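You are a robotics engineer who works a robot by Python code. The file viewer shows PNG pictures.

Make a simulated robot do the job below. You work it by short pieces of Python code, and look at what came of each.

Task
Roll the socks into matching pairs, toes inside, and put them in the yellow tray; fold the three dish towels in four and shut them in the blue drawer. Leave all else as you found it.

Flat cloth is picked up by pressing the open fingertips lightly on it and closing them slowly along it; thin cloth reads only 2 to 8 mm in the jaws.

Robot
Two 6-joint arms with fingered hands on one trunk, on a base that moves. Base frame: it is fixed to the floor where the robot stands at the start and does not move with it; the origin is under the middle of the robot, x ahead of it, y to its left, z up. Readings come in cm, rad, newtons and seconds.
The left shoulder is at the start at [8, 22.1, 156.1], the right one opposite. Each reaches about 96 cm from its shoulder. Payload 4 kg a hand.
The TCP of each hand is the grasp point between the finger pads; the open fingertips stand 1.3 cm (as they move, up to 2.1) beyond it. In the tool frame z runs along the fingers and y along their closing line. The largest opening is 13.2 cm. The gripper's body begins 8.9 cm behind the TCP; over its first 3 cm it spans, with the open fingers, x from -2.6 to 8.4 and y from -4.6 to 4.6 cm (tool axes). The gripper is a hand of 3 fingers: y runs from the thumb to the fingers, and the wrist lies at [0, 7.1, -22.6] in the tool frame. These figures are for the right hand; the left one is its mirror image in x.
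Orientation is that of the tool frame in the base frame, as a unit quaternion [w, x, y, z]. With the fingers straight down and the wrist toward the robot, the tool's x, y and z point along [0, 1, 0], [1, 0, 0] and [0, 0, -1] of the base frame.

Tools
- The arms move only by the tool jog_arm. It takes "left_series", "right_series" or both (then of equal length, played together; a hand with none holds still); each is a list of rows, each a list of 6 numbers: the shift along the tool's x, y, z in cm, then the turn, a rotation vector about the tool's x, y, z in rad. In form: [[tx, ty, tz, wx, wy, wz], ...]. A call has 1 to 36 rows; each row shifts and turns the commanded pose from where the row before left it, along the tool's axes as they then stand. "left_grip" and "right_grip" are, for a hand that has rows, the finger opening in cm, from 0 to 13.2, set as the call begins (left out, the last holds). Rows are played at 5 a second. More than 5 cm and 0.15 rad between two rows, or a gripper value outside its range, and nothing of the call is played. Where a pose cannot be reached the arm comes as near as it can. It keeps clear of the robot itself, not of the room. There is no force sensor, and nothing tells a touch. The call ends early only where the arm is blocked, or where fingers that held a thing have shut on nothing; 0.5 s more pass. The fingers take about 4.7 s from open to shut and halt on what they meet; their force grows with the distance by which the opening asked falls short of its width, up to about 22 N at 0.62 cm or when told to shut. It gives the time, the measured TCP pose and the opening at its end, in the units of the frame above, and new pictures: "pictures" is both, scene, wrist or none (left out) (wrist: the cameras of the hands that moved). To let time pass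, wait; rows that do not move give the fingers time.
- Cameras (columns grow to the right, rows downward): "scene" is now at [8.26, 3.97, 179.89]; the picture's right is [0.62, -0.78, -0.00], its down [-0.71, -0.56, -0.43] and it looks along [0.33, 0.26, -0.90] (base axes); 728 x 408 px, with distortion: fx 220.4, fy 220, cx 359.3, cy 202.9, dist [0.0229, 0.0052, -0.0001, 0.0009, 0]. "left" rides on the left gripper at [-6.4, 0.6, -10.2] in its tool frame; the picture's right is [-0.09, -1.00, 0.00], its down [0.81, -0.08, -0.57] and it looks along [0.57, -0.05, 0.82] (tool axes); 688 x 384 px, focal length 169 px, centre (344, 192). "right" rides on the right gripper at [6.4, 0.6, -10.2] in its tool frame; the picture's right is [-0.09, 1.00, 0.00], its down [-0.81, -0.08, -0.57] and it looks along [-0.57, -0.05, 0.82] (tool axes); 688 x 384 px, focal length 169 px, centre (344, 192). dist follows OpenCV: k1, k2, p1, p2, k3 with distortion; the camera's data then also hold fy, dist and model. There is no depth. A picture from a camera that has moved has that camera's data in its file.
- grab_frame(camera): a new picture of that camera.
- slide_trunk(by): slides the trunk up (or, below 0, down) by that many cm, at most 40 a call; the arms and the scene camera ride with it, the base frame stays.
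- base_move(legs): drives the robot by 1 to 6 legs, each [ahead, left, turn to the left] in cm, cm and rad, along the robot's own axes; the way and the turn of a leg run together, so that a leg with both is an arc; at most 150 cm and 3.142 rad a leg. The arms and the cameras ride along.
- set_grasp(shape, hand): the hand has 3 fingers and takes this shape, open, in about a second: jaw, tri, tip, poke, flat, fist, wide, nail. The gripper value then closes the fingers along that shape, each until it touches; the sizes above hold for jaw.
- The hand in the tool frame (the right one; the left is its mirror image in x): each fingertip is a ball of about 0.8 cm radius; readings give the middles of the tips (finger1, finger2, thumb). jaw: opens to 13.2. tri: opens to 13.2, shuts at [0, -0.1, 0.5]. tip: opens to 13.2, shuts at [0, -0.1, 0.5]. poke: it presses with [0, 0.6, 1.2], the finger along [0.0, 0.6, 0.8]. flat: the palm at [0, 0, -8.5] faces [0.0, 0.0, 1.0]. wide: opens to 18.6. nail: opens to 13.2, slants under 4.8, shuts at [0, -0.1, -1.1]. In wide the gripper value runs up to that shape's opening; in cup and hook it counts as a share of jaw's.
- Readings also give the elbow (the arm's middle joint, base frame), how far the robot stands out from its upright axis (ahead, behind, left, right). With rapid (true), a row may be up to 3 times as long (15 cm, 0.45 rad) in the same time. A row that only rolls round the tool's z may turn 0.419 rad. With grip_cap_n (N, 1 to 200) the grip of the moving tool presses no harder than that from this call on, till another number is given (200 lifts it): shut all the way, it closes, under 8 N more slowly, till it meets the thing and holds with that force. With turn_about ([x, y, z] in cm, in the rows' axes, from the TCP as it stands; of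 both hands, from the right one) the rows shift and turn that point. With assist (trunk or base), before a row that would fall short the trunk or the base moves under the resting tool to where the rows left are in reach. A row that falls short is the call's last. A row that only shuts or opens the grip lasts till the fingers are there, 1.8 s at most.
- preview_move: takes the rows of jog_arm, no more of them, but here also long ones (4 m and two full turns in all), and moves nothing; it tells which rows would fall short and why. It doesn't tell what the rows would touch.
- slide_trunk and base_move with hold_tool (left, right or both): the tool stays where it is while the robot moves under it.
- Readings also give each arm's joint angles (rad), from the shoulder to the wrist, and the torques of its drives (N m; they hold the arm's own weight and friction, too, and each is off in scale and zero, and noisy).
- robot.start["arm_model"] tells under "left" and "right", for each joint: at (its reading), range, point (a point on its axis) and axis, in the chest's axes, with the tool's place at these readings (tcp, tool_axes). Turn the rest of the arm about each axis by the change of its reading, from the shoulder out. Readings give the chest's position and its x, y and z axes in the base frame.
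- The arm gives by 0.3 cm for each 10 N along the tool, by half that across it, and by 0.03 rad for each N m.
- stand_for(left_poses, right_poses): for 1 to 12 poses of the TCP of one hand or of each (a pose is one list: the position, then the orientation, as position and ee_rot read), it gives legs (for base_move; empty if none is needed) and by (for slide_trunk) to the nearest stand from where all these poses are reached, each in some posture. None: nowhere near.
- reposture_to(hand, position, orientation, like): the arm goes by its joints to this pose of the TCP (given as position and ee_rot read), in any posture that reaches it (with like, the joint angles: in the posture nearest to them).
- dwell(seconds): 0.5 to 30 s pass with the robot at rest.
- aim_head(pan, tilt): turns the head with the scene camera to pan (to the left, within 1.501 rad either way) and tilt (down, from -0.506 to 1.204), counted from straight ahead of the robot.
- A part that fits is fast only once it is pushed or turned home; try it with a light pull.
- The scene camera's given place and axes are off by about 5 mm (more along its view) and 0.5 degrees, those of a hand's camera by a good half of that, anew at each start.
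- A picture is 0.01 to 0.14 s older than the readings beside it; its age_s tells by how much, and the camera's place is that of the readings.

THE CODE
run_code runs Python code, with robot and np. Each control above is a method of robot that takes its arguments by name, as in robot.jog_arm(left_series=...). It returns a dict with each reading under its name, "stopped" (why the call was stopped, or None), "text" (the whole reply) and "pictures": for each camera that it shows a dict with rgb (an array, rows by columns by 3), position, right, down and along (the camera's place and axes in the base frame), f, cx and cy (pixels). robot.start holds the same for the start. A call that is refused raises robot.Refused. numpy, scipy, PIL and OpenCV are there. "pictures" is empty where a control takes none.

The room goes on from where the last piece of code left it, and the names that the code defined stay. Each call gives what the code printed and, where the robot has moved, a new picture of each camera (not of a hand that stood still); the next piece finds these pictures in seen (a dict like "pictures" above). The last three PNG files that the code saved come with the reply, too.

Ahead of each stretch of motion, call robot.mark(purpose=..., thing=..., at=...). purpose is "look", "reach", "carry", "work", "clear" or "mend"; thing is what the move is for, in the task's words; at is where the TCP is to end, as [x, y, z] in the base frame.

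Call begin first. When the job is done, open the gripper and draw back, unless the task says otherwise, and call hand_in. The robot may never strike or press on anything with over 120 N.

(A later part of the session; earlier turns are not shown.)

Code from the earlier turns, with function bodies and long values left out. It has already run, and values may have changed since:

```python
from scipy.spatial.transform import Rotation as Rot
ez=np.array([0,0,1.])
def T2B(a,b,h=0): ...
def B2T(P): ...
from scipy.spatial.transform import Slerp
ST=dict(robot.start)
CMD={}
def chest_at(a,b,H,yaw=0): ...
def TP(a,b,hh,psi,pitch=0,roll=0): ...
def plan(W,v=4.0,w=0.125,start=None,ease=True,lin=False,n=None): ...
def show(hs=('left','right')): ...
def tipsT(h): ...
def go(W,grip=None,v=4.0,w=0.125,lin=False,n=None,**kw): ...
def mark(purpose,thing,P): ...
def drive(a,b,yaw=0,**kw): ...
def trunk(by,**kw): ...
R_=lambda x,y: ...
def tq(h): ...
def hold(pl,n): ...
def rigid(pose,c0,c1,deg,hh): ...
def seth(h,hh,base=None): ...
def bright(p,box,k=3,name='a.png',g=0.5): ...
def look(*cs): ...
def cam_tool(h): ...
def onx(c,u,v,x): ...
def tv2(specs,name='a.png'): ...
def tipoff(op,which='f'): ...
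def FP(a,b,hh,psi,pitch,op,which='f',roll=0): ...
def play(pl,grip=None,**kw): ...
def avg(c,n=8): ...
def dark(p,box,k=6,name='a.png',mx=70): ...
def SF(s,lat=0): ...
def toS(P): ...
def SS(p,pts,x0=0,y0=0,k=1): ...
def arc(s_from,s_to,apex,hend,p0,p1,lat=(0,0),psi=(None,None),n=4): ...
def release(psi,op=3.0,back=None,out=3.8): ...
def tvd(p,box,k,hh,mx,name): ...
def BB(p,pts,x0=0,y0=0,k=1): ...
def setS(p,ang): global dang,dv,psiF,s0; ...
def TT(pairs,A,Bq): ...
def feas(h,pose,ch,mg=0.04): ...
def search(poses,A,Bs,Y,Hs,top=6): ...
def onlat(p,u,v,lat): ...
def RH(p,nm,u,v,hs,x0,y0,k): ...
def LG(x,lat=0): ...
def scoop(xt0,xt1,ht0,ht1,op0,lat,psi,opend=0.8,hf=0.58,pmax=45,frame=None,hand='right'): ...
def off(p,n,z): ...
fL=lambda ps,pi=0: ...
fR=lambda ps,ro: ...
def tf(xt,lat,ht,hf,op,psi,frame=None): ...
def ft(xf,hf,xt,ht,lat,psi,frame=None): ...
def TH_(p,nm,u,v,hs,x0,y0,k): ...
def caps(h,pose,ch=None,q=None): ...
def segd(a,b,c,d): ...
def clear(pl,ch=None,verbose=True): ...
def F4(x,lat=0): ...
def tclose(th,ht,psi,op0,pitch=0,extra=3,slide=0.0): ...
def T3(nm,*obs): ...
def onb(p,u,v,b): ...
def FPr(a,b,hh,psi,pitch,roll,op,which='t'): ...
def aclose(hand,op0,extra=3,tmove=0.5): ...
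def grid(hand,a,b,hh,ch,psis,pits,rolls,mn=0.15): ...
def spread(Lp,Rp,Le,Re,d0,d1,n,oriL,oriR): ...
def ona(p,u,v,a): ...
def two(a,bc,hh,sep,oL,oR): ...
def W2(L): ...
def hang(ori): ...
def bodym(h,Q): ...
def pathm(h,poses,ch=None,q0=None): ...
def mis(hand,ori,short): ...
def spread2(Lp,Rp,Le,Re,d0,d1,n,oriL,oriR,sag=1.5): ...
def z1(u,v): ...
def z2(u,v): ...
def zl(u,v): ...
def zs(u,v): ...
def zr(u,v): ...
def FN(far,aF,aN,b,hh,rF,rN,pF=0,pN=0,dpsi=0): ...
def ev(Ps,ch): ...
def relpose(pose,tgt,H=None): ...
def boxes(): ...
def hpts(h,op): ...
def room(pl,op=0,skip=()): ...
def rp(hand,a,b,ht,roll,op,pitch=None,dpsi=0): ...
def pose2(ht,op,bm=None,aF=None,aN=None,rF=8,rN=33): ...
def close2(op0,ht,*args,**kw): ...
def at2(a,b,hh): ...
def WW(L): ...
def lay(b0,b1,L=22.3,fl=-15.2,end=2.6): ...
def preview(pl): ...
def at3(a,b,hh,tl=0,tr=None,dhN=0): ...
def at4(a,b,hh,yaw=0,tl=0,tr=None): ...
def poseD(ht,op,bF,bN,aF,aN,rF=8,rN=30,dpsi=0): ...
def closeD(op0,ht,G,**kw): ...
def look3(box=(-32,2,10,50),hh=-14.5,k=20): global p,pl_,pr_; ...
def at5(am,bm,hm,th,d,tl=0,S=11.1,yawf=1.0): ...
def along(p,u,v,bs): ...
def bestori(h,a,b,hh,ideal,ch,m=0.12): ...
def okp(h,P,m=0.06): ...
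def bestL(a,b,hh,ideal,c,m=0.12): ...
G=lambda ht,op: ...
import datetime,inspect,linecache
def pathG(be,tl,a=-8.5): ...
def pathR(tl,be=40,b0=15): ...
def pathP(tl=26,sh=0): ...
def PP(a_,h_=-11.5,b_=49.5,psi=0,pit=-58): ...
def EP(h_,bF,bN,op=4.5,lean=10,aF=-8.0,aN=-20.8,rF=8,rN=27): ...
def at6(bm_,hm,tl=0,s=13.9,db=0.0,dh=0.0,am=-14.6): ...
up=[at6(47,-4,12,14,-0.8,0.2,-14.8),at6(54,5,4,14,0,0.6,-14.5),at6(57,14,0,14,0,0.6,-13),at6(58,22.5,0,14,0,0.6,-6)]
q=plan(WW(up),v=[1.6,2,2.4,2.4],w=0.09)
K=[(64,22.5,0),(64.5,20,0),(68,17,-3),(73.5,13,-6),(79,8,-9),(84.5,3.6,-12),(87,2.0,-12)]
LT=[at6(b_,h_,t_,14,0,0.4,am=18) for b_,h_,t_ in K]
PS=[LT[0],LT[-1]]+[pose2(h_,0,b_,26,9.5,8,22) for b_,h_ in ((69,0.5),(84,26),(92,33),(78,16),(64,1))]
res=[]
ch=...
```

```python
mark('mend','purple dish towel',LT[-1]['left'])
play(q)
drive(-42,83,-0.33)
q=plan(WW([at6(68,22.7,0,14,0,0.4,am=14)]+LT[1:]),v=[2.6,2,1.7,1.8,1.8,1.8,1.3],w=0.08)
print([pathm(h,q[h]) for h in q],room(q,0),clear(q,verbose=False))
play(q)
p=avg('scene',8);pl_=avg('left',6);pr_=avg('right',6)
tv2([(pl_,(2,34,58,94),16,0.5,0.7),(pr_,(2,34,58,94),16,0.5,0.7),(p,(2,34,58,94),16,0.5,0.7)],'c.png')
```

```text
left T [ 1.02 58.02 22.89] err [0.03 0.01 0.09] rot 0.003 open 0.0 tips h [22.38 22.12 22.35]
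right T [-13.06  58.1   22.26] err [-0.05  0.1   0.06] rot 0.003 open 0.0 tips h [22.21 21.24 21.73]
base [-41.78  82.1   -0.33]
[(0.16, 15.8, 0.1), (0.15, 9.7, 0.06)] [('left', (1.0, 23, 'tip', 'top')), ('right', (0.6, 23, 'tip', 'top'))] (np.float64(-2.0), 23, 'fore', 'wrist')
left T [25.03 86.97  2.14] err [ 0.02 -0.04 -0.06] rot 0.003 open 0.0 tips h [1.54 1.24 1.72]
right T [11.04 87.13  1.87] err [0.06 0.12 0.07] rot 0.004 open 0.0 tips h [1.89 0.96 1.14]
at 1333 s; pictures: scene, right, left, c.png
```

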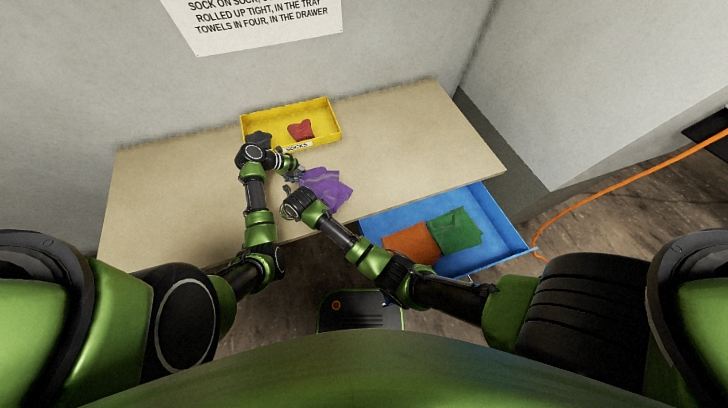

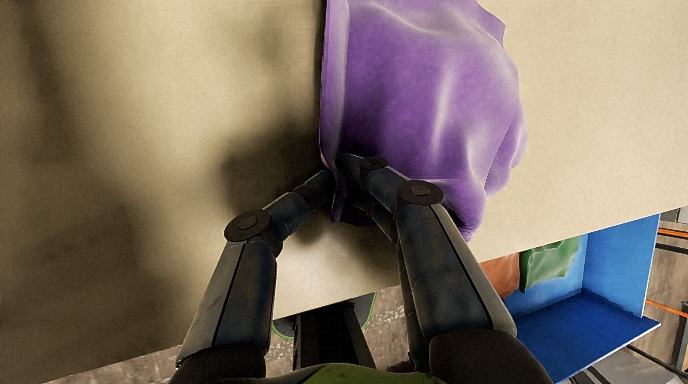

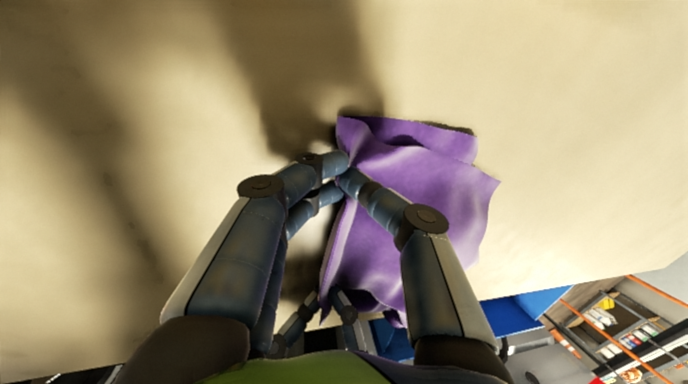

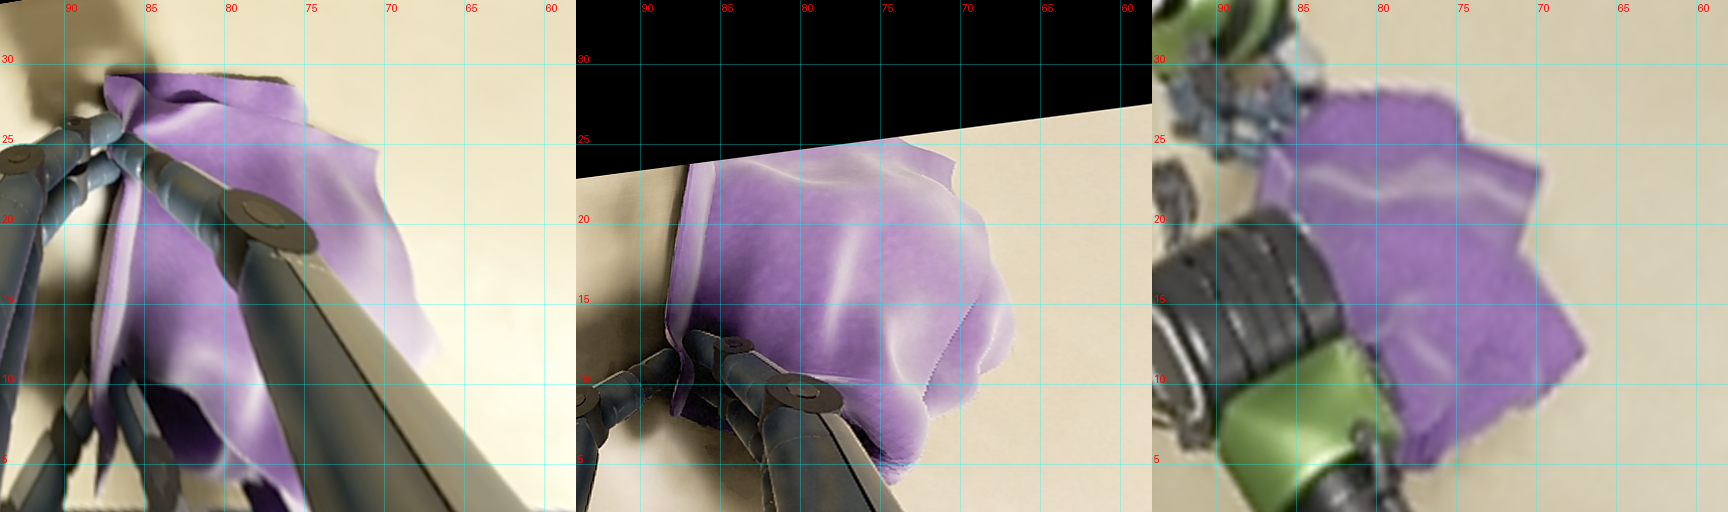

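```python
q=plan(WW([at6(87,2.5,-10,14,0,0.4,am=18)]),n=6,ease=False);play(q,grip={'left':3,'right':3})
q=plan(WW([at6(87,6,-5,14,0,0.4,am=18),at6(76,13,0,15,0,0.4,am=17.5)]),v=[1.4,2.6]);print([pathm(h,q[h]) for h in q],clear(q,verbose=False))
play(q,grip={'left':4.5,'right':4.5})
p=avg('scene',8);pl_=avg('left',8);pr_=avg('right',8)
tv2([(pl_,(0,34,58,94),22,0.8,0.7),(pr_,(0,34,58,94),22,0.8,0.7)],'c.png')
bright(pr_,(200,20,480,280),4,'b.png',0.7)
bright(pl_,(200,70,480,330),4,'a.png',0.7)
print(np.round(B2T(np.array(pl_['position'])),1),np.round(B2T(np.array(pr_['position'])),1))
```

```text
left T [24.99 86.99  2.61] err [-0.01 -0.01 -0.09] rot 0.003 open 3.17 tips h [1.97 1.57 2.61]
right T [11.03 87.05  2.3 ] err [0.04 0.04 0.  ] rot 0.005 open 3.09 tips h [2.99 2.02 1.32]
[(0.36, 16.1, 0.06), (0.5, 11.0, 0.07)] (np.float64(-2.0), 1, 'fore', 'wrist')
left T [24.96 76.06 13.18] err [-0.03  0.06 -0.02] rot 0.002 open 4.52 tips h [13.01 12.55 12.7 ]
right T [10.   76.05 12.82] err [0.01 0.05 0.02] rot 0.005 open 4.47 tips h [13.2  12.15 12.26]
[29.9 76.3 24.1] [11.1 76.5 24.8]
at 1338 s; pictures: scene, right, left, c.png, b.png, a.png
```

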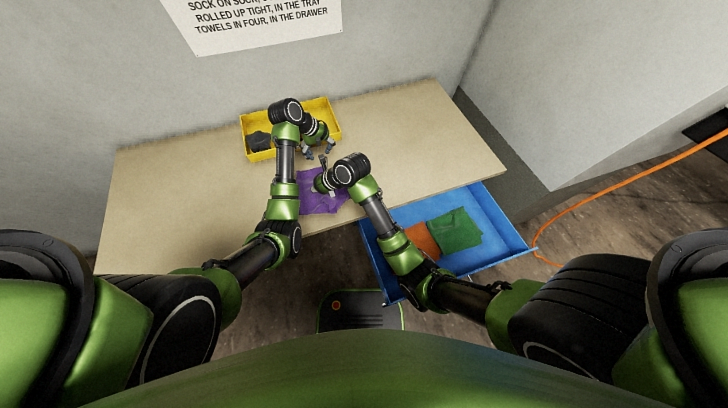

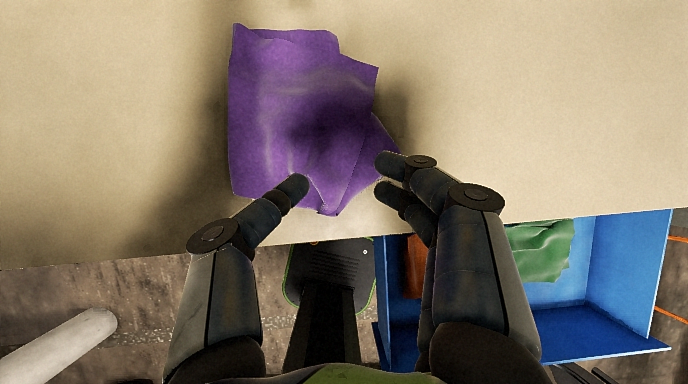

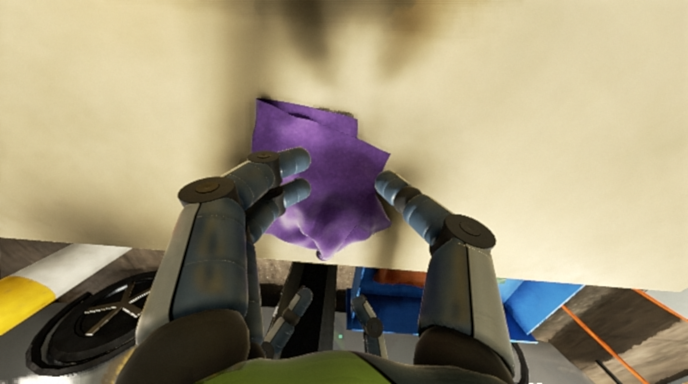

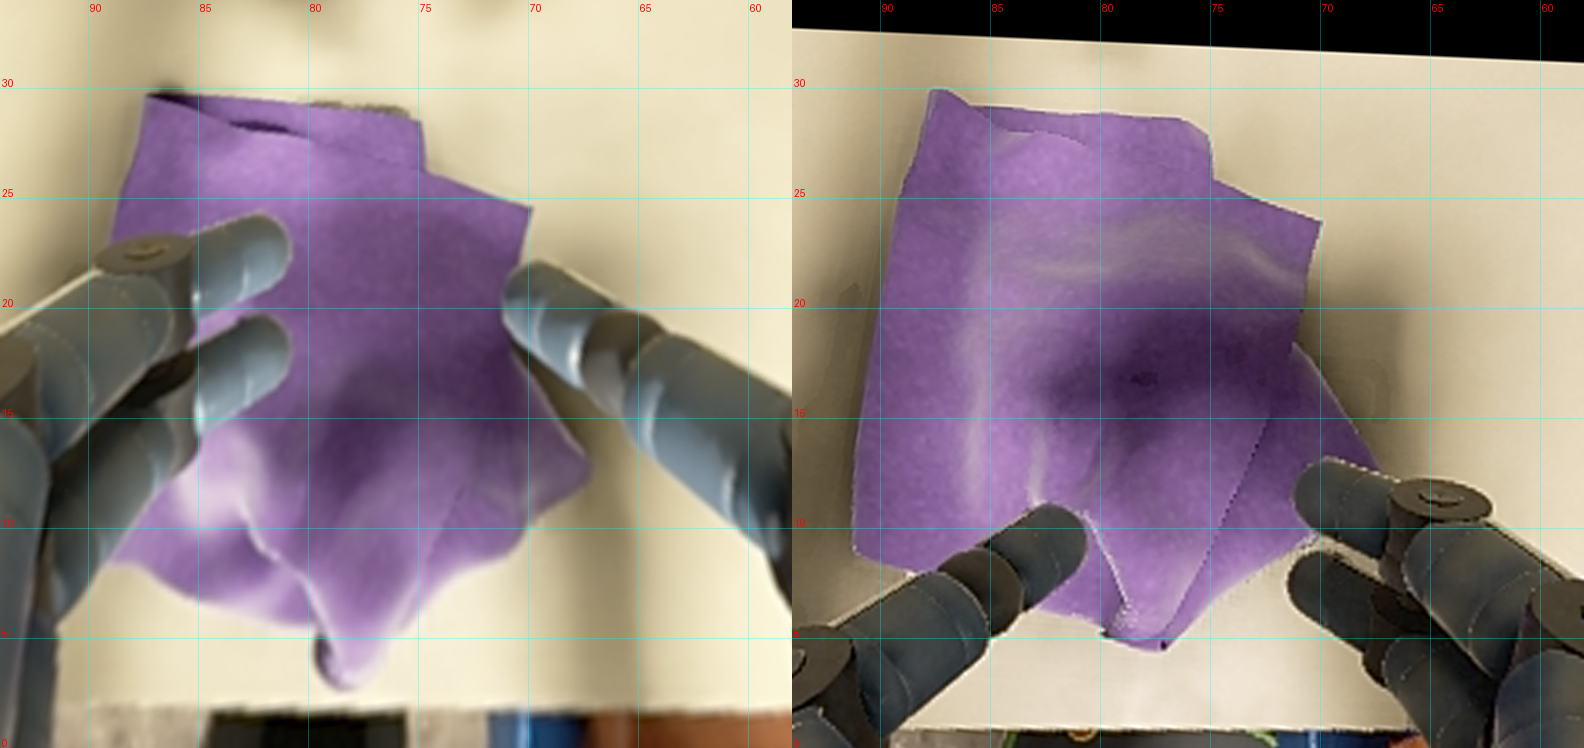

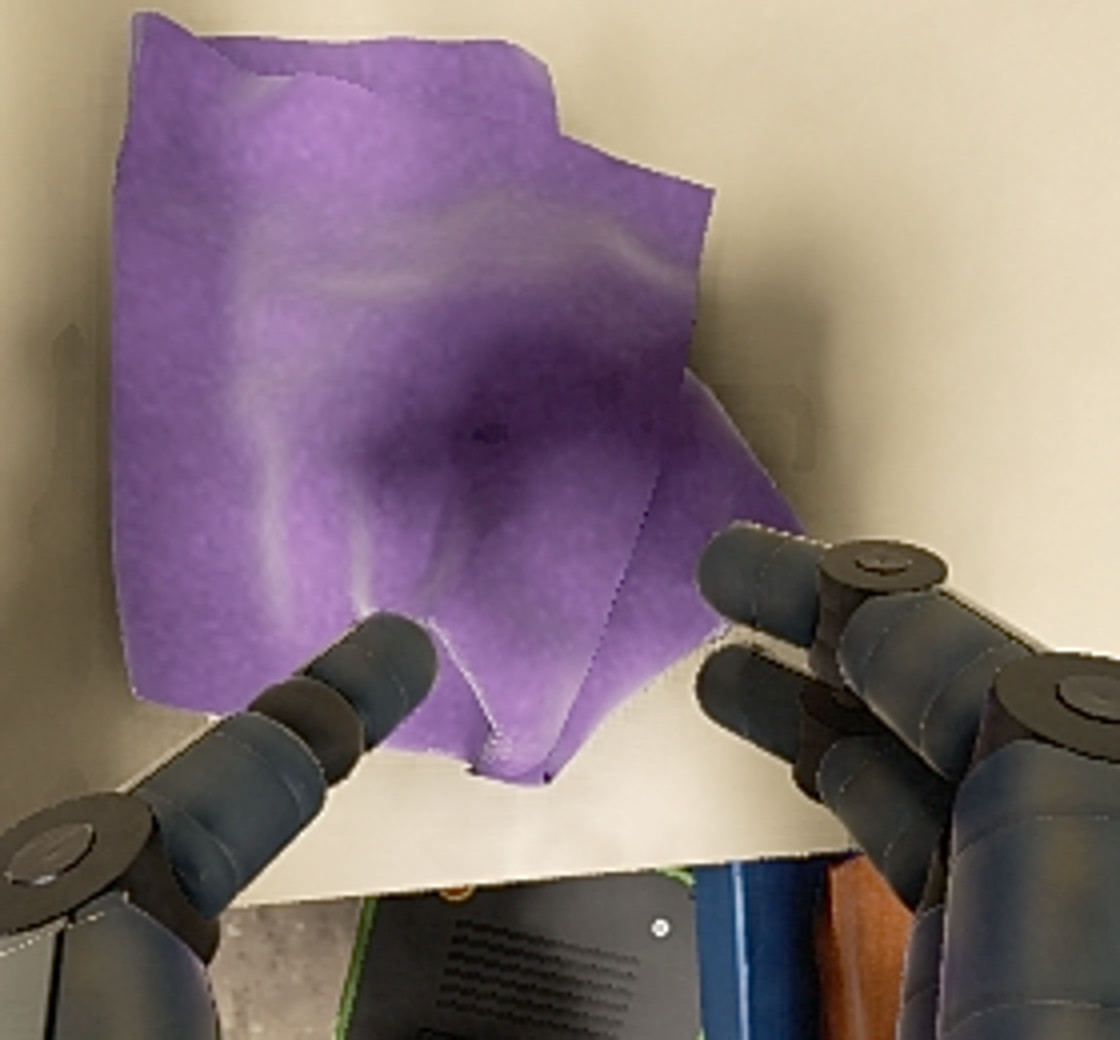

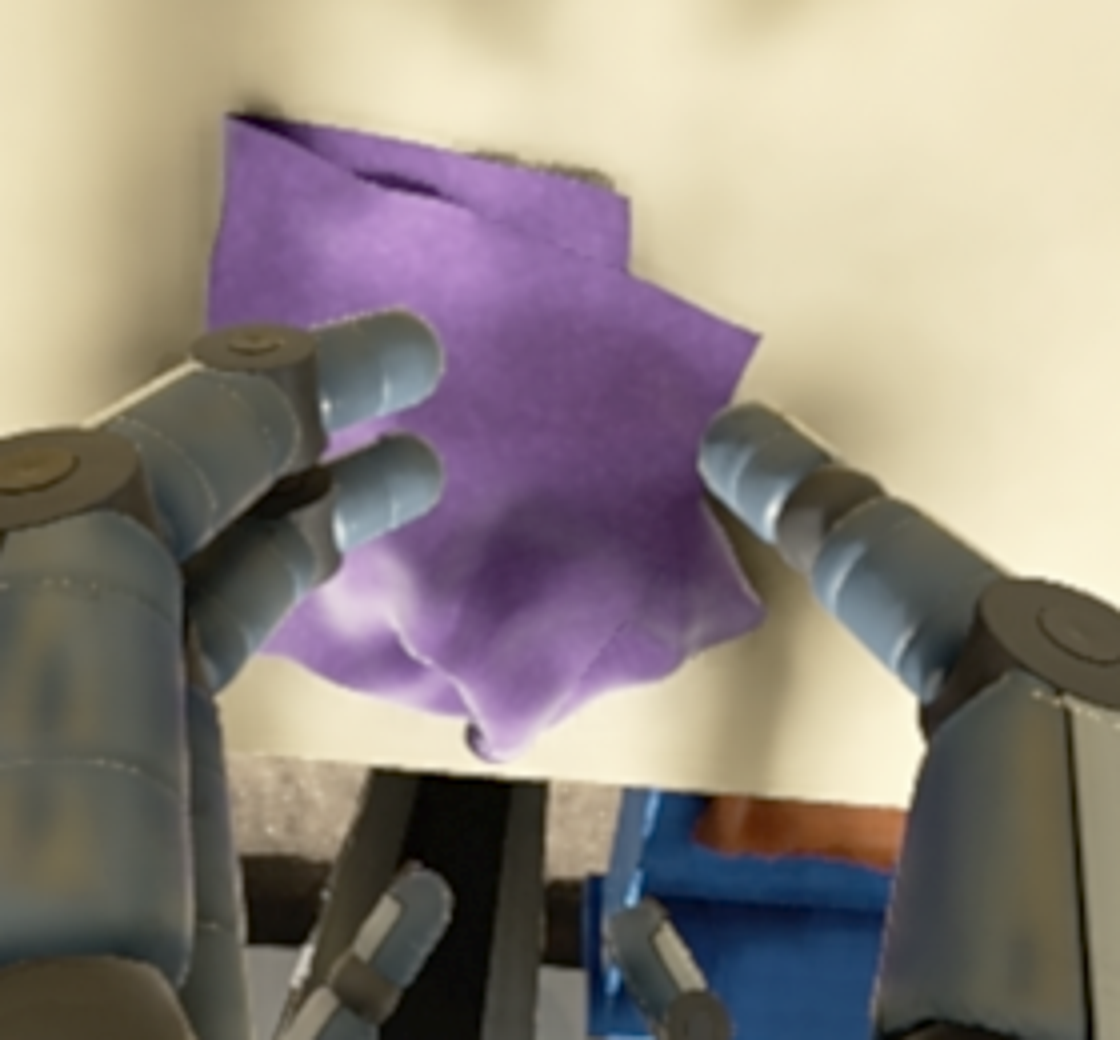

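```python
import re
hits=[i for i in range(200,440) if re.search(r"grip=\{[^}]*:0[,}]",''.join(linecache.getlines('code%d'%i)))]
print(hits)
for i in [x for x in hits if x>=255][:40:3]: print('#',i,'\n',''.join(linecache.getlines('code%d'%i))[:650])
```

```text
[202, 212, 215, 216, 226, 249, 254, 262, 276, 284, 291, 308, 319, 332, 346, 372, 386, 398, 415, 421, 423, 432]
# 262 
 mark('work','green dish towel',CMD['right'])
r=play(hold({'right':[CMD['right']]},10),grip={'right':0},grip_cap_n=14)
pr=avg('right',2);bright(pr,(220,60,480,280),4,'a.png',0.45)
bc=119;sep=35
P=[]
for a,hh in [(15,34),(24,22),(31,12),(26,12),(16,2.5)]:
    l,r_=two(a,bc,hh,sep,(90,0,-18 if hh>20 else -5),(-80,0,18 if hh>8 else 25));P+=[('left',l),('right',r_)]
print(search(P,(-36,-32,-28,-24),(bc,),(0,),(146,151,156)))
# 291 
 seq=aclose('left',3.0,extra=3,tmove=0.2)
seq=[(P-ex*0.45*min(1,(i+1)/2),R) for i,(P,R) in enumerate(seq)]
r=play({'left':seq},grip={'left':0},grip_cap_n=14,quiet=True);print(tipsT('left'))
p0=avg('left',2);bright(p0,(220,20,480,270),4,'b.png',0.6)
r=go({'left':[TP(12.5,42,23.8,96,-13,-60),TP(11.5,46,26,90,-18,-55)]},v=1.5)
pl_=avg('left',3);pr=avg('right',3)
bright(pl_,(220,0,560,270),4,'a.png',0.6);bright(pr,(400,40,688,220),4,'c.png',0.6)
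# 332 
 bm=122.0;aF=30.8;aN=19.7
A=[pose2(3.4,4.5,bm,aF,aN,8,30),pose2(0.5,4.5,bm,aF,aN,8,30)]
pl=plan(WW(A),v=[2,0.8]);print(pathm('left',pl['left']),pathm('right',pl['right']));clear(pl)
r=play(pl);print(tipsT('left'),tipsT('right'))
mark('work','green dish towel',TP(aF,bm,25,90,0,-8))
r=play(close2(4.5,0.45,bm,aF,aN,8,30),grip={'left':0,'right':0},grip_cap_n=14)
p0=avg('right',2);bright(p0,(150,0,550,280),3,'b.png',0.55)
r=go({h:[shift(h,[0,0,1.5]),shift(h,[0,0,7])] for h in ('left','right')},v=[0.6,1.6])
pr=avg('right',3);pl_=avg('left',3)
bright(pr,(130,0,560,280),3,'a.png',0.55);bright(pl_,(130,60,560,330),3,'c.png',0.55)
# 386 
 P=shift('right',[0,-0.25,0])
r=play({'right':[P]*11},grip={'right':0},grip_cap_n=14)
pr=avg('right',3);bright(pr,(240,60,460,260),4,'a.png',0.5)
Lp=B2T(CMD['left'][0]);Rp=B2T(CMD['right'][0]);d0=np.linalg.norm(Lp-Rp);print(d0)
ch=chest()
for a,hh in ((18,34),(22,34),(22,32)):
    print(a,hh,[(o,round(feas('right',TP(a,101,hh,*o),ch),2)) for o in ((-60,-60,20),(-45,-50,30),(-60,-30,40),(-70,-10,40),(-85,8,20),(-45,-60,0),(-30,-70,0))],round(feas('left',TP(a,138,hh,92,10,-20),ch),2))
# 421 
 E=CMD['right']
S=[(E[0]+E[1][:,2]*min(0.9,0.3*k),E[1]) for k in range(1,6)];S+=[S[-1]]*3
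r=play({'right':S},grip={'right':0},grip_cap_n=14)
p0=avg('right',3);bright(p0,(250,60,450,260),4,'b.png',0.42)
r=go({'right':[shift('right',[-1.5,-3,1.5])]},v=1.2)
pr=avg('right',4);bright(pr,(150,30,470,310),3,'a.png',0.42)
at 1338 s; pictures: none, as the robot has not moved
```

```python
def tst(st,PL):
    ch=chest_at(*st);return [round(float(feas(h,P,ch)),2) for h,P in PL]
PL=[('left',TP(5.5,77.8,2.4,10,-8)),('left',TP(7,92,15,0,-10)),('left',TP(8,106,7,-15,-10)),('right',TP(7,79,1,25,-8)),
    ('left',TP(33,108,24,-10,-15)),('right',TP(33,77,24,10,-15)),('left',TP(10,108,2,-10,-28)),('right',TP(10,77,2,10,-28))]
for st in [(-41.8,82.1,138.1,-0.33),(-42,90,138.1,-0.1),(-42,92,138.1,0),(-46,92,138.1,0),(-42,92,144,0),(-42,88,138.1,0)]:
    print(st,tst(st,PL))
```

```text
(-41.8, 82.1, 138.1, -0.33) [-0.25, -0.76, -0.5, -0.21, -0.51, -9.0, -0.08, 0.02]
(-42, 90, 138.1, -0.1) [-0.1, -0.63, -0.51, -0.32, -0.39, -0.11, -0.09, -0.06]
(-42, 92, 138.1, 0) [-0.04, -0.58, -0.49, -0.35, -0.3, -0.3, -0.08, -0.08]
(-46, 92, 138.1, 0) [0.01, -0.53, -0.45, -0.3, -9.0, -9.0, -0.05, -0.05]
(-42, 92, 144, 0) [0.13, -0.43, -0.33, -0.18, -0.16, -0.16, 0.09, 0.09]
(-42, 88, 138.1, 0) [-0.1, -0.62, -0.49, -0.35, -0.31, -0.27, -0.08, -0.07]
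at 1338 s; pictures: none, as the robot has not moved
```

```python
for st in [(-41.8,82.1,138.1,-0.33),(-42,92,146,0)]:
  ch=chest_at(*st);print(st)
  for h,X in [('left',(5.5,77.8,2.4)),('left',(7,92,14)),('left',(8,106,7)),('right',(7,79,1)),('left',(30,108,24)),('left',(10,108,2))]:
    s=1 if h=='left' else -1
    print(h,X,{(ps,pi):round(float(feas(h,TP(*X,s*ps,pi,0),ch)),2) for ps in (-20,10,45,75,100) for pi in (0,-35) if feas(h,TP(*X,s*ps,pi,0),ch)>0.08})
```

```text
(-41.8, 82.1, 138.1, -0.33)
left (5.5, 77.8, 2.4) {(45, -35): 0.14, (75, 0): 0.31, (75, -35): 0.2, (100, 0): 0.33, (100, -35): 0.24}
left (7, 92, 14) {}
left (8, 106, 7) {}
right (7, 79, 1) {(-20, -35): 0.13, (10, -35): 0.16, (45, -35): 0.25, (75, 0): 0.33, (75, -35): 0.35, (100, 0): 0.57, (100, -35): 0.44}
left (30, 108, 24) {}
left (10, 108, 2) {(75, -35): 0.11, (100, 0): 0.08, (100, -35): 0.16}
(-42, 92, 146, 0)
left (5.5, 77.8, 2.4) {(-20, -35): 0.34, (10, 0): 0.17, (10, -35): 0.41, (45, 0): 0.4, (45, -35): 0.53, (75, 0): 0.69, (75, -35): 0.33, (100, 0): 0.74, (100, -35): 0.11}
left (7, 92, 14) {(75, 0): 0.21, (75, -35): 0.14, (100, 0): 0.45, (100, -35): 0.21}
left (8, 106, 7) {(-20, -35): 0.13, (10, -35): 0.14, (45, -35): 0.19, (75, 0): 0.15, (75, -35): 0.26, (100, 0): 0.41, (100, -35): 0.32}
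right (7, 79, 1) {(-20, -35): 0.31, (10, -35): 0.31, (45, -35): 0.37, (75, 0): 0.29, (75, -35): 0.43, (100, 0): 0.56, (100, -35): 0.49}
left (30, 108, 24) {(75, 0): 0.11, (75, -35): 0.15, (100, 0): 0.31, (100, -35): 0.3}
left (10, 108, 2) {(-20, -35): 0.28, (10, -35): 0.29, (45, -35): 0.34, (75, 0): 0.25, (75, -35): 0.41, (100, 0): 0.5, (100, -35): 0.47}
at 1338 s; pictures: none, as the robot has not moved
```

```python
PL=[('left',TP(5.5,77.8,2.4,25,-15)),('left',TP(7,92,12,15,-28)),('left',TP(8,106,6,5,-30)),('right',TP(7,79,1,10,-15)),('right',TP(7,79,1,-10,-15)),
    ('left',TP(12,108,24,15,-45)),('left',TP(30,108,24,15,-45)),('right',TP(30,77,24,-15,-45)),('left',TP(10,108,2,10,-30)),('right',TP(10,77,2,-10,-30))]
for st in [(-42,92,150,0),(-42,92,153,0),(-42,92,156,0),(-46,92,152,0),(-46,92,156,0),(-40,92,156,0)]:
    print(st,tst(st,PL))
```

```text
(-42, 92, 150, 0) [0.42, 0.07, 0.19, 0.08, 0.11, -0.04, 0.15, 0.15, 0.31, 0.32]
(-42, 92, 153, 0) [0.23, 0.15, 0.28, 0.17, 0.2, 0.05, 0.23, 0.23, 0.41, 0.41]
(-42, 92, 156, 0) [-0.2, 0.24, 0.37, 0.28, 0.31, 0.14, 0.31, 0.31, 0.5, 0.5]
(-46, 92, 152, 0) [-0.1, 0.15, 0.26, 0.18, 0.21, 0.04, 0.28, 0.28, 0.4, 0.4]
(-46, 92, 156, 0) [-9.0, 0.26, 0.39, 0.34, 0.36, 0.16, 0.39, 0.39, 0.54, 0.54]
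(-40, 92, 156, 0) [0.12, 0.23, 0.36, 0.26, 0.29, 0.14, 0.28, 0.28, 0.49, 0.49]
at 1338 s; pictures: none, as the robot has not moved
```

```python
def tipmid(a,b,hh,psi,pitch,op,roll=0):
    "pose with the middle between thumb tip and finger tips at a,b,hh"
    R=TP(0,0,0,psi,pitch,roll)[1];m=(tipoff(op,'f')+tipoff(op,'t'))/2
    return T2B(a,b,hh)-R@m,R
preL=tipmid(5.6,77.8,8,22,-10,3.4);sbR=TP(6,62,14,-30,-25)
mark('mend','purple dish towel',preL)
trunk(15);drive(-41,90.5,0)
show()
def mids(h,E,t,dh=0):
    sl=Slerp([0,1],Rot.from_matrix([CMD[h][1],E[1]]));return ((1-t)*CMD[h][0]+t*E[0]+ez*dh,sl(t).as_matrix())
W={'left':[TP(16,98,19,70,-8,-4),TP(8,83,12,35,-10),preL],'right':[TP(8,76,22,-72,-8,15),TP(6,65,16,-42,-20,3),sbR]}
q=plan(W,v=[3.6,3.4,2.4],w=0.12);print([pathm(h,q[h]) for h in q],clear(q,verbose=False),preview(q))
```

```text
chest [20.21, 75.42, 153.11]
base [-40.94  90.74  -0.  ]
left T [ 24.24 106.86  28.19] err [0. 0. 0.] rot 0.000 open 4.55 tips h [28.01 27.55 27.72]
right T [ 10.04 101.9   27.83] err [0. 0. 0.] rot 0.000 open 4.47 tips h [28.22 27.17 27.25]
left hand would fall short: row 16, 17 (row 16: the arm would meet the other arm; short by 1.8 cm and 0.07 rad; another posture of the arm reaches the last pose; with assist the robot looks for a place from which the rows are in reach)
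right hand would fall short: row 11, 12, 13, 14 (row 11: joint 5 at its end (1 is at the shoulder); short by 2.5 cm and 0.105 rad; the last pose is in reach with the trunk moved by 5.0 cm; with assist the robot looks for a place from which the rows are in reach)
left fingertips at the last pose, as now bent (base frame): [[69.5, 64.4, 90.9], [68.9, 66.8, 90.9], 
[(0.17, 16.2, 0.08), (-0.1, 4.2, 0.13)] (np.float64(0.7), 16, 'cam', 'cam') False
at 1342 s; pictures: scene, right, left
```

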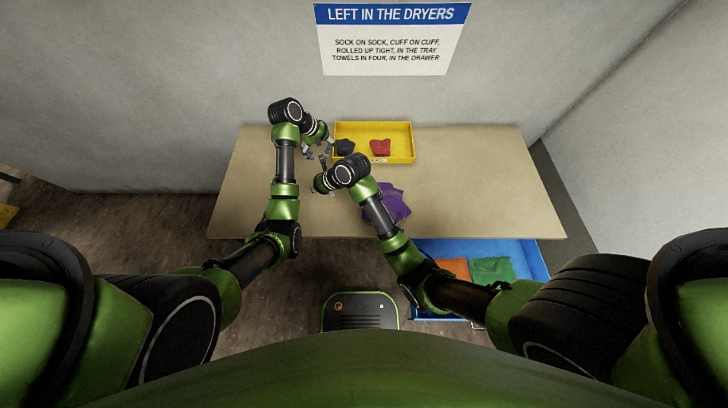

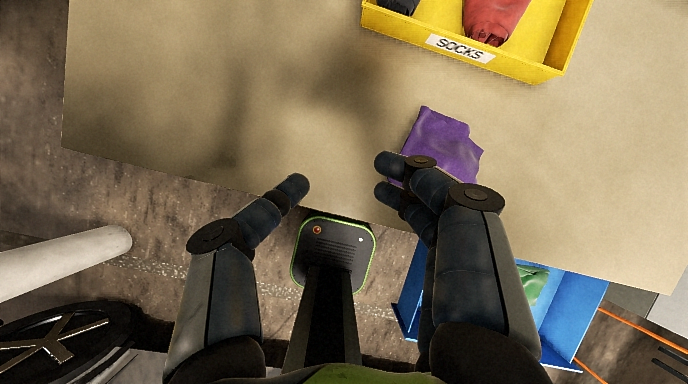

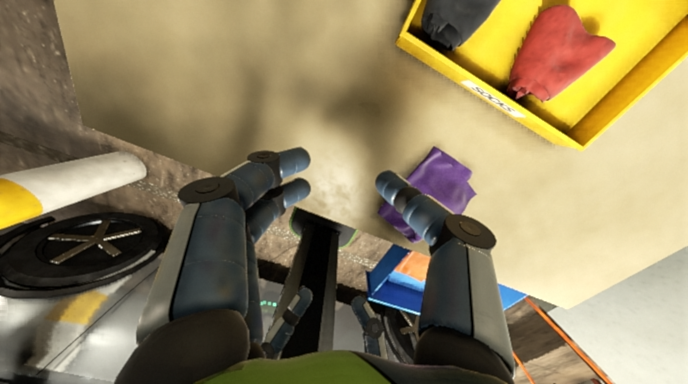

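```python
sbR=TP(8,55,11,-60,-25)
W={'left':[TP(16,98,19,70,-8,-4),TP(8,83,12,35,-10),preL],'right':[TP(9,75,21,-82,-8,15),TP(8,60,14,-68,-20,3),sbR]}
q=plan(W,v=[3.8,3.4,2.4],w=0.12);print([pathm(h,q[h]) for h in q],clear(q,verbose=False))
play(q,grip={'left':3.4,'right':3.4})
p=avg('scene',6);pl_=avg('left',8);pr_=avg('right',8)
tv2([(pl_,(0,30,62,94),24,2.0,0.7),(pr_,(0,30,62,94),24,2.0,0.7)],'c.png')
bright(pl_,(220,40,500,300),4,'a.png',0.7)
print(np.round(B2T(np.array(pl_['position'])),1),np.round(B2T(np.array(pr_['position'])),1),tipsT('left'))
```

```text
[(0.17, 16.2, 0.08), (0.06, 5.7, 0.09)] (np.float64(4.3), 0, 'fore', 'wrist')
left T [ 5.6  77.65  8.44] err [ 0.01 -0.14 -0.04] rot 0.003 open 3.38 tips h [8.36 8.25 7.56]
right T [ 8.04 54.89 10.85] err [ 0.03 -0.11 -0.15] rot 0.004 open 3.38 tips h [11.42 11.43  9.43]
[ 6.9 71.2 18.5] [11.8 61.3 20.4] [[ 8.4  77.53  8.36]
 [ 7.53 79.69  8.25]
 [ 3.25 76.71  7.56]]
at 1347 s; pictures: scene, right, left, c.png, a.png
```

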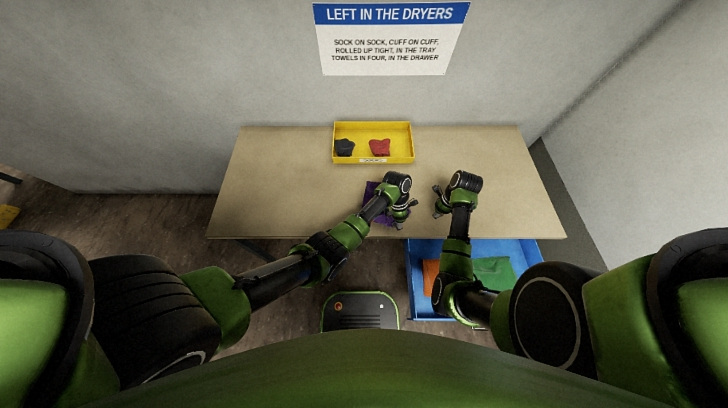

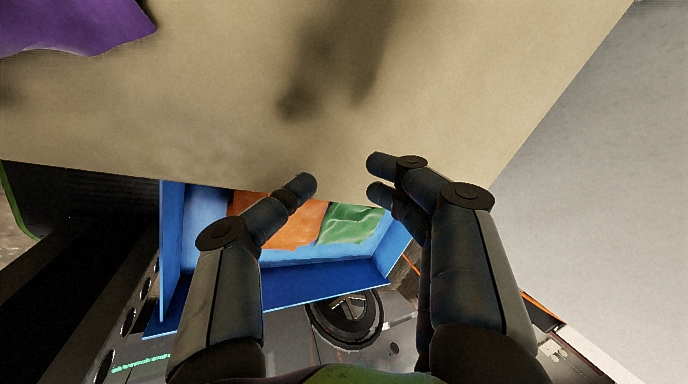

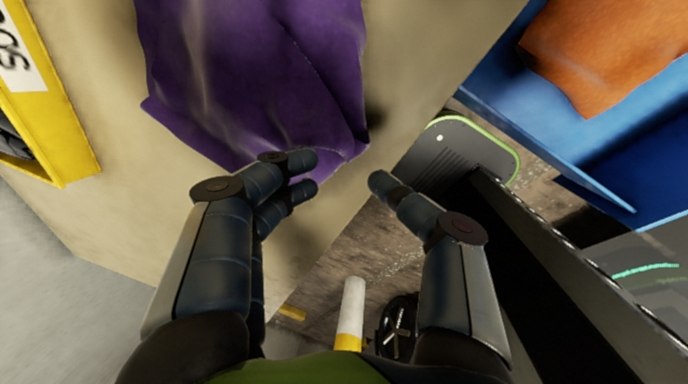

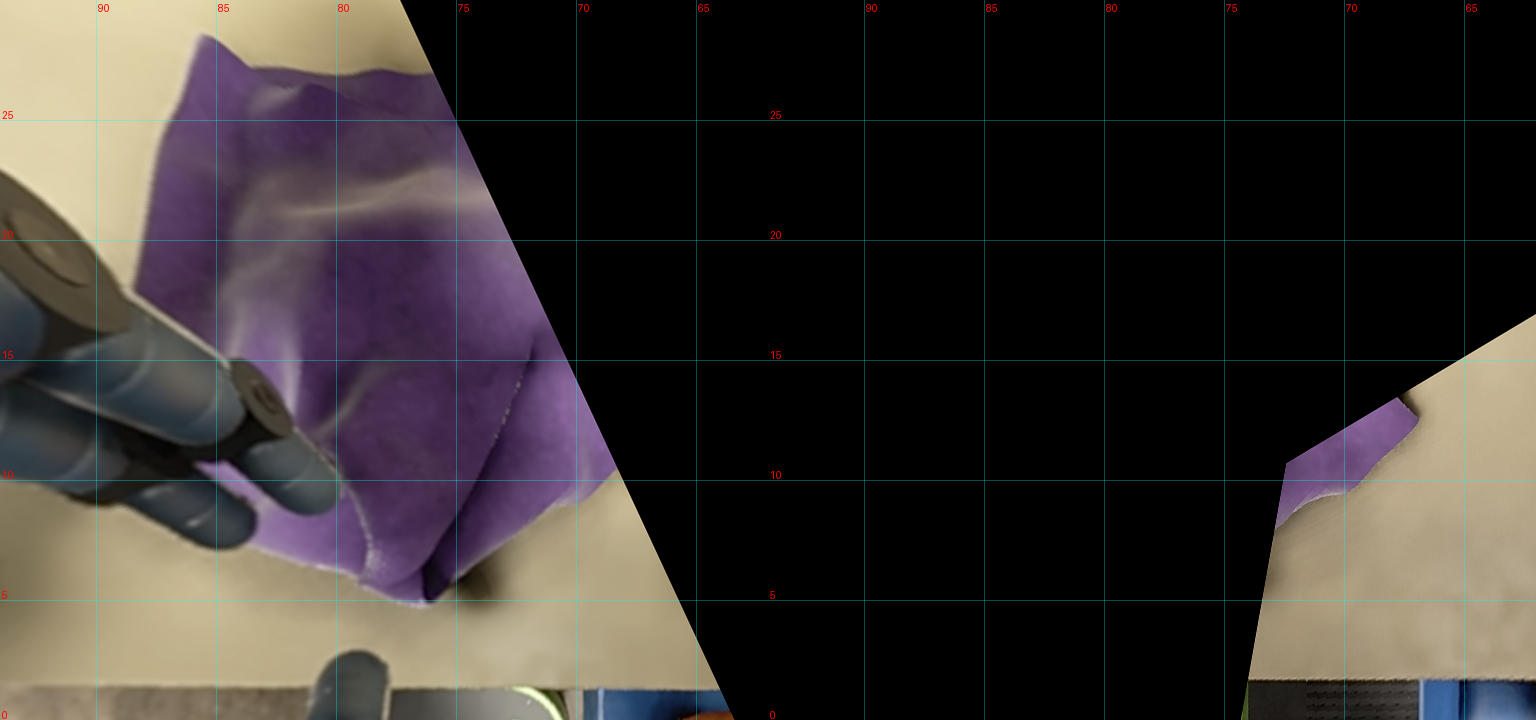

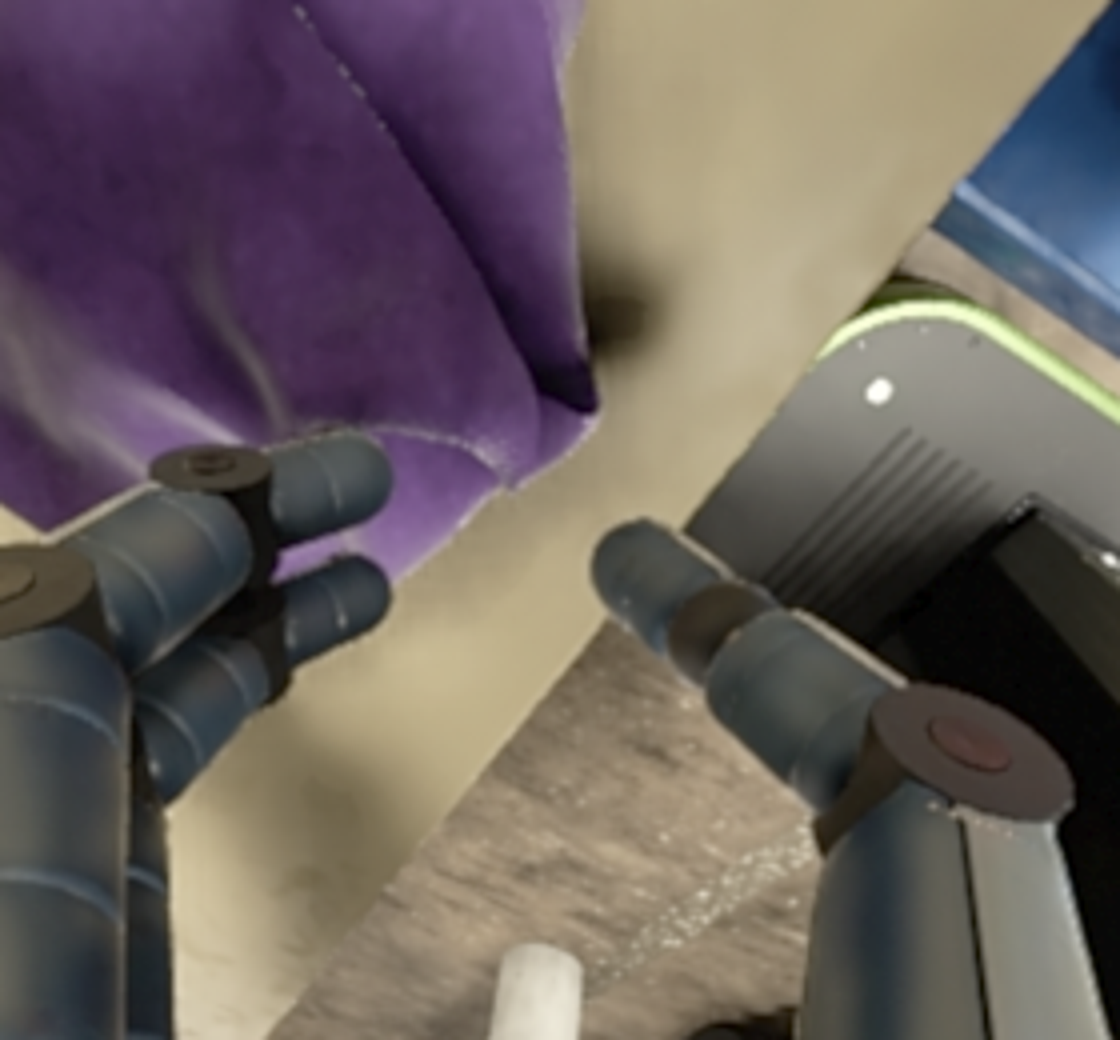

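```python
A=[tipmid(5.9,77.0,4.5,22,-10,3.4),tipmid(5.9,77.0,1.75,22,-10,3.4)]
mark('mend','purple dish towel',A[-1])
go({'left':A},v=[1.6,0.9])
S=[tipmid(5.9+0.7*k/7,77.0+0.3*k/7,1.75,22,-10,max(0,3.4-0.56*k)) for k in range(1,8)];S+=[S[-1]]*2
play({'left':S},grip={'left':0},grip_cap_n=14);print(ST['left_fingertips'])
go({'left':[tipmid(6.7,77.8,3.5,22,-11,0),tipmid(7,81,8.5,20,-16,0)]},v=[0.8,1.6])
p=avg('scene',6);pl_=avg('left',8)
bright(pl_,(150,0,500,300),3,'a.png',0.65)
bright(p,(345,165,435,245),10,'b.png',0.7)
```

```text
left T [ 5.93 76.88  2.16] err [ 0.05 -0.12 -0.07] rot 0.005 open 3.38 tips h [2.08 1.98 1.28]
left T [ 6.67 77.18  2.13] err [ 0.09 -0.12 -0.1 ] rot 0.005 open 0.0 tips h [1.58 1.61 1.52]
[[-1.15, 0.42, 0.63], [1.21, 0.32, 0.59], [-0.03, -0.76, 0.48]]
left T [ 6.98 80.87  8.92] err [ 0.04 -0.1  -0.05] rot 0.003 open 0.0 tips h [8.43 8.44 8.47]
at 1353 s; pictures: scene, left, a.png, b.png
```

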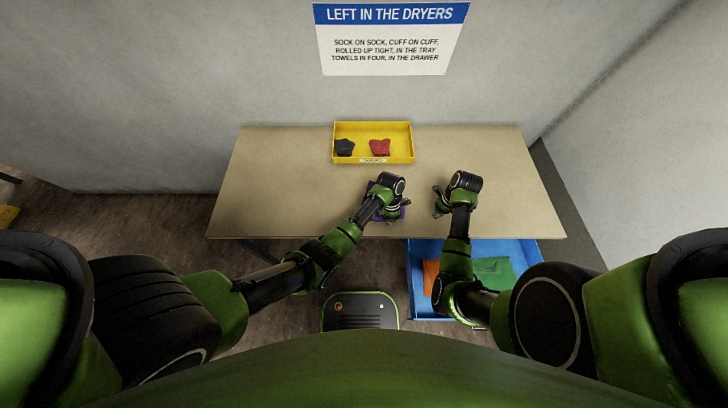

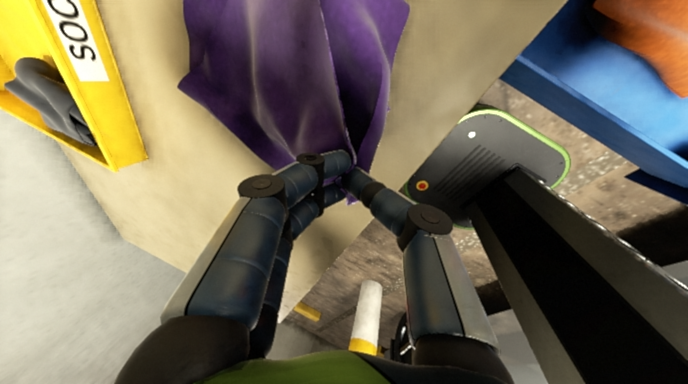

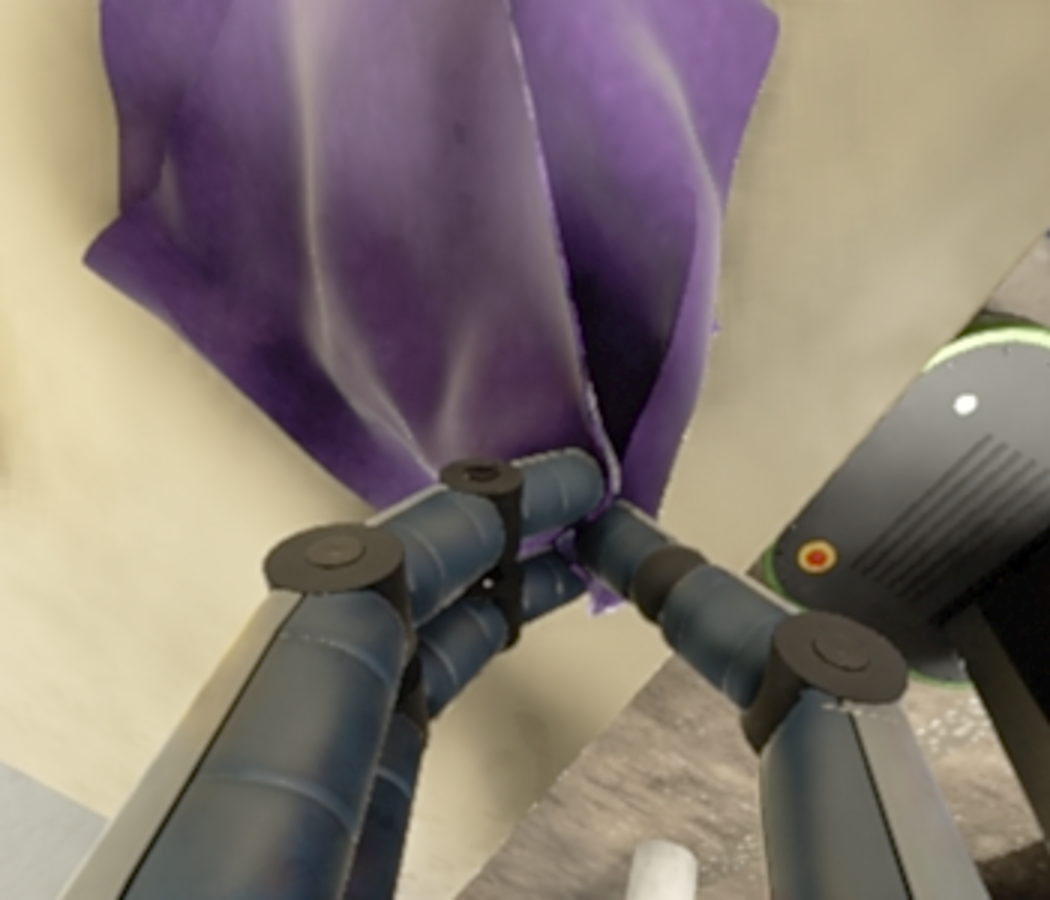

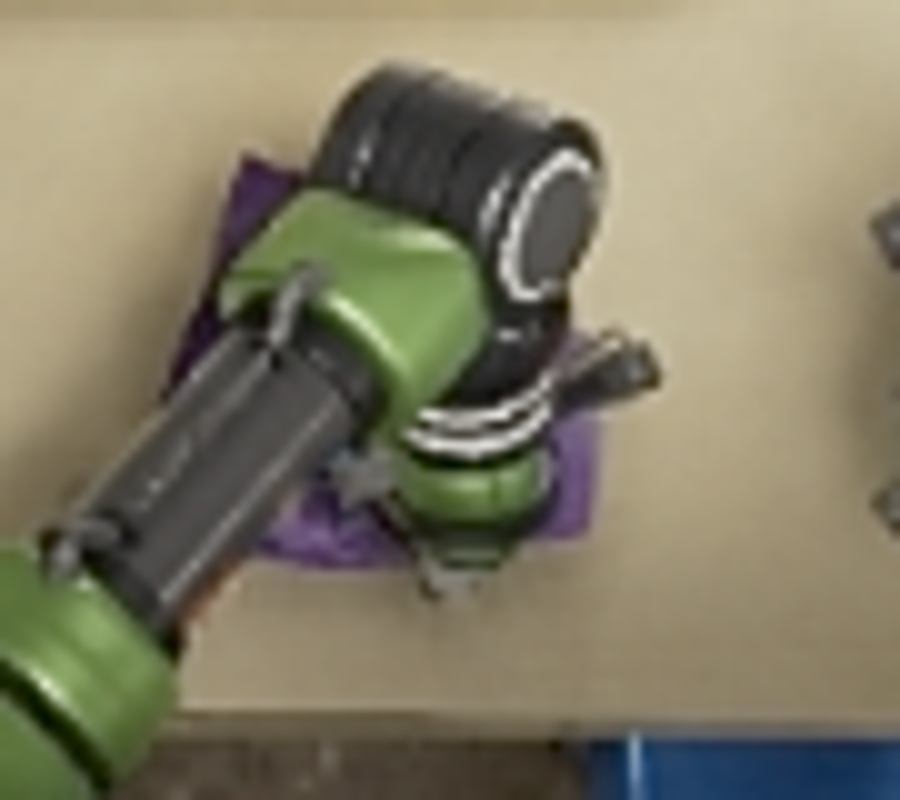

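```python
WL=[tipmid(8,88,13.5,16,-27,0),tipmid(9,98,13,10,-30,0),tipmid(9.5,106.5,8.5,5,-30,0)]
WR=[TP(8,56,10.5,-52,-25),TP(7,65,9.5,-25,-26),tipmid(6,74.5,7.5,0,-22,3.4)]
q=plan({'left':WL,'right':WR},v=[2,2.2,2],w=0.1);print([pathm(h,q[h]) for h in q],clear(q,verbose=False))
mark('mend','purple dish towel',WL[-1])
play(q)
p=avg('scene',8);pl_=avg('left',6);pr_=avg('right',8)
tv2([(p,(0,36,64,114),16,0.5,0.7),(pr_,(0,36,64,100),16,0.5,0.7)],'c.png')
bright(pr_,(200,0,520,300),3,'a.png',0.65)
print(np.round(B2T(np.array(pr_['position'])),1))
```

```text
[(0.09, 5.1, 0.11), (0.06, 4.1, 0.08)] (np.float64(8.6), 0, 'wrist', 'wrist')
left T [  9.39 106.36   8.94] err [ 0.07 -0.13  0.  ] rot 0.006 open 0.0 tips h [8.53 8.59 8.37]
right T [ 5.96 74.45  7.88] err [ 0.08 -0.06 -0.08] rot 0.006 open 3.38 tips h [8.34 8.34 6.57]
[ 2.8 80.8 17.6]
at 1358 s; pictures: scene, right, left, c.png, a.png
```

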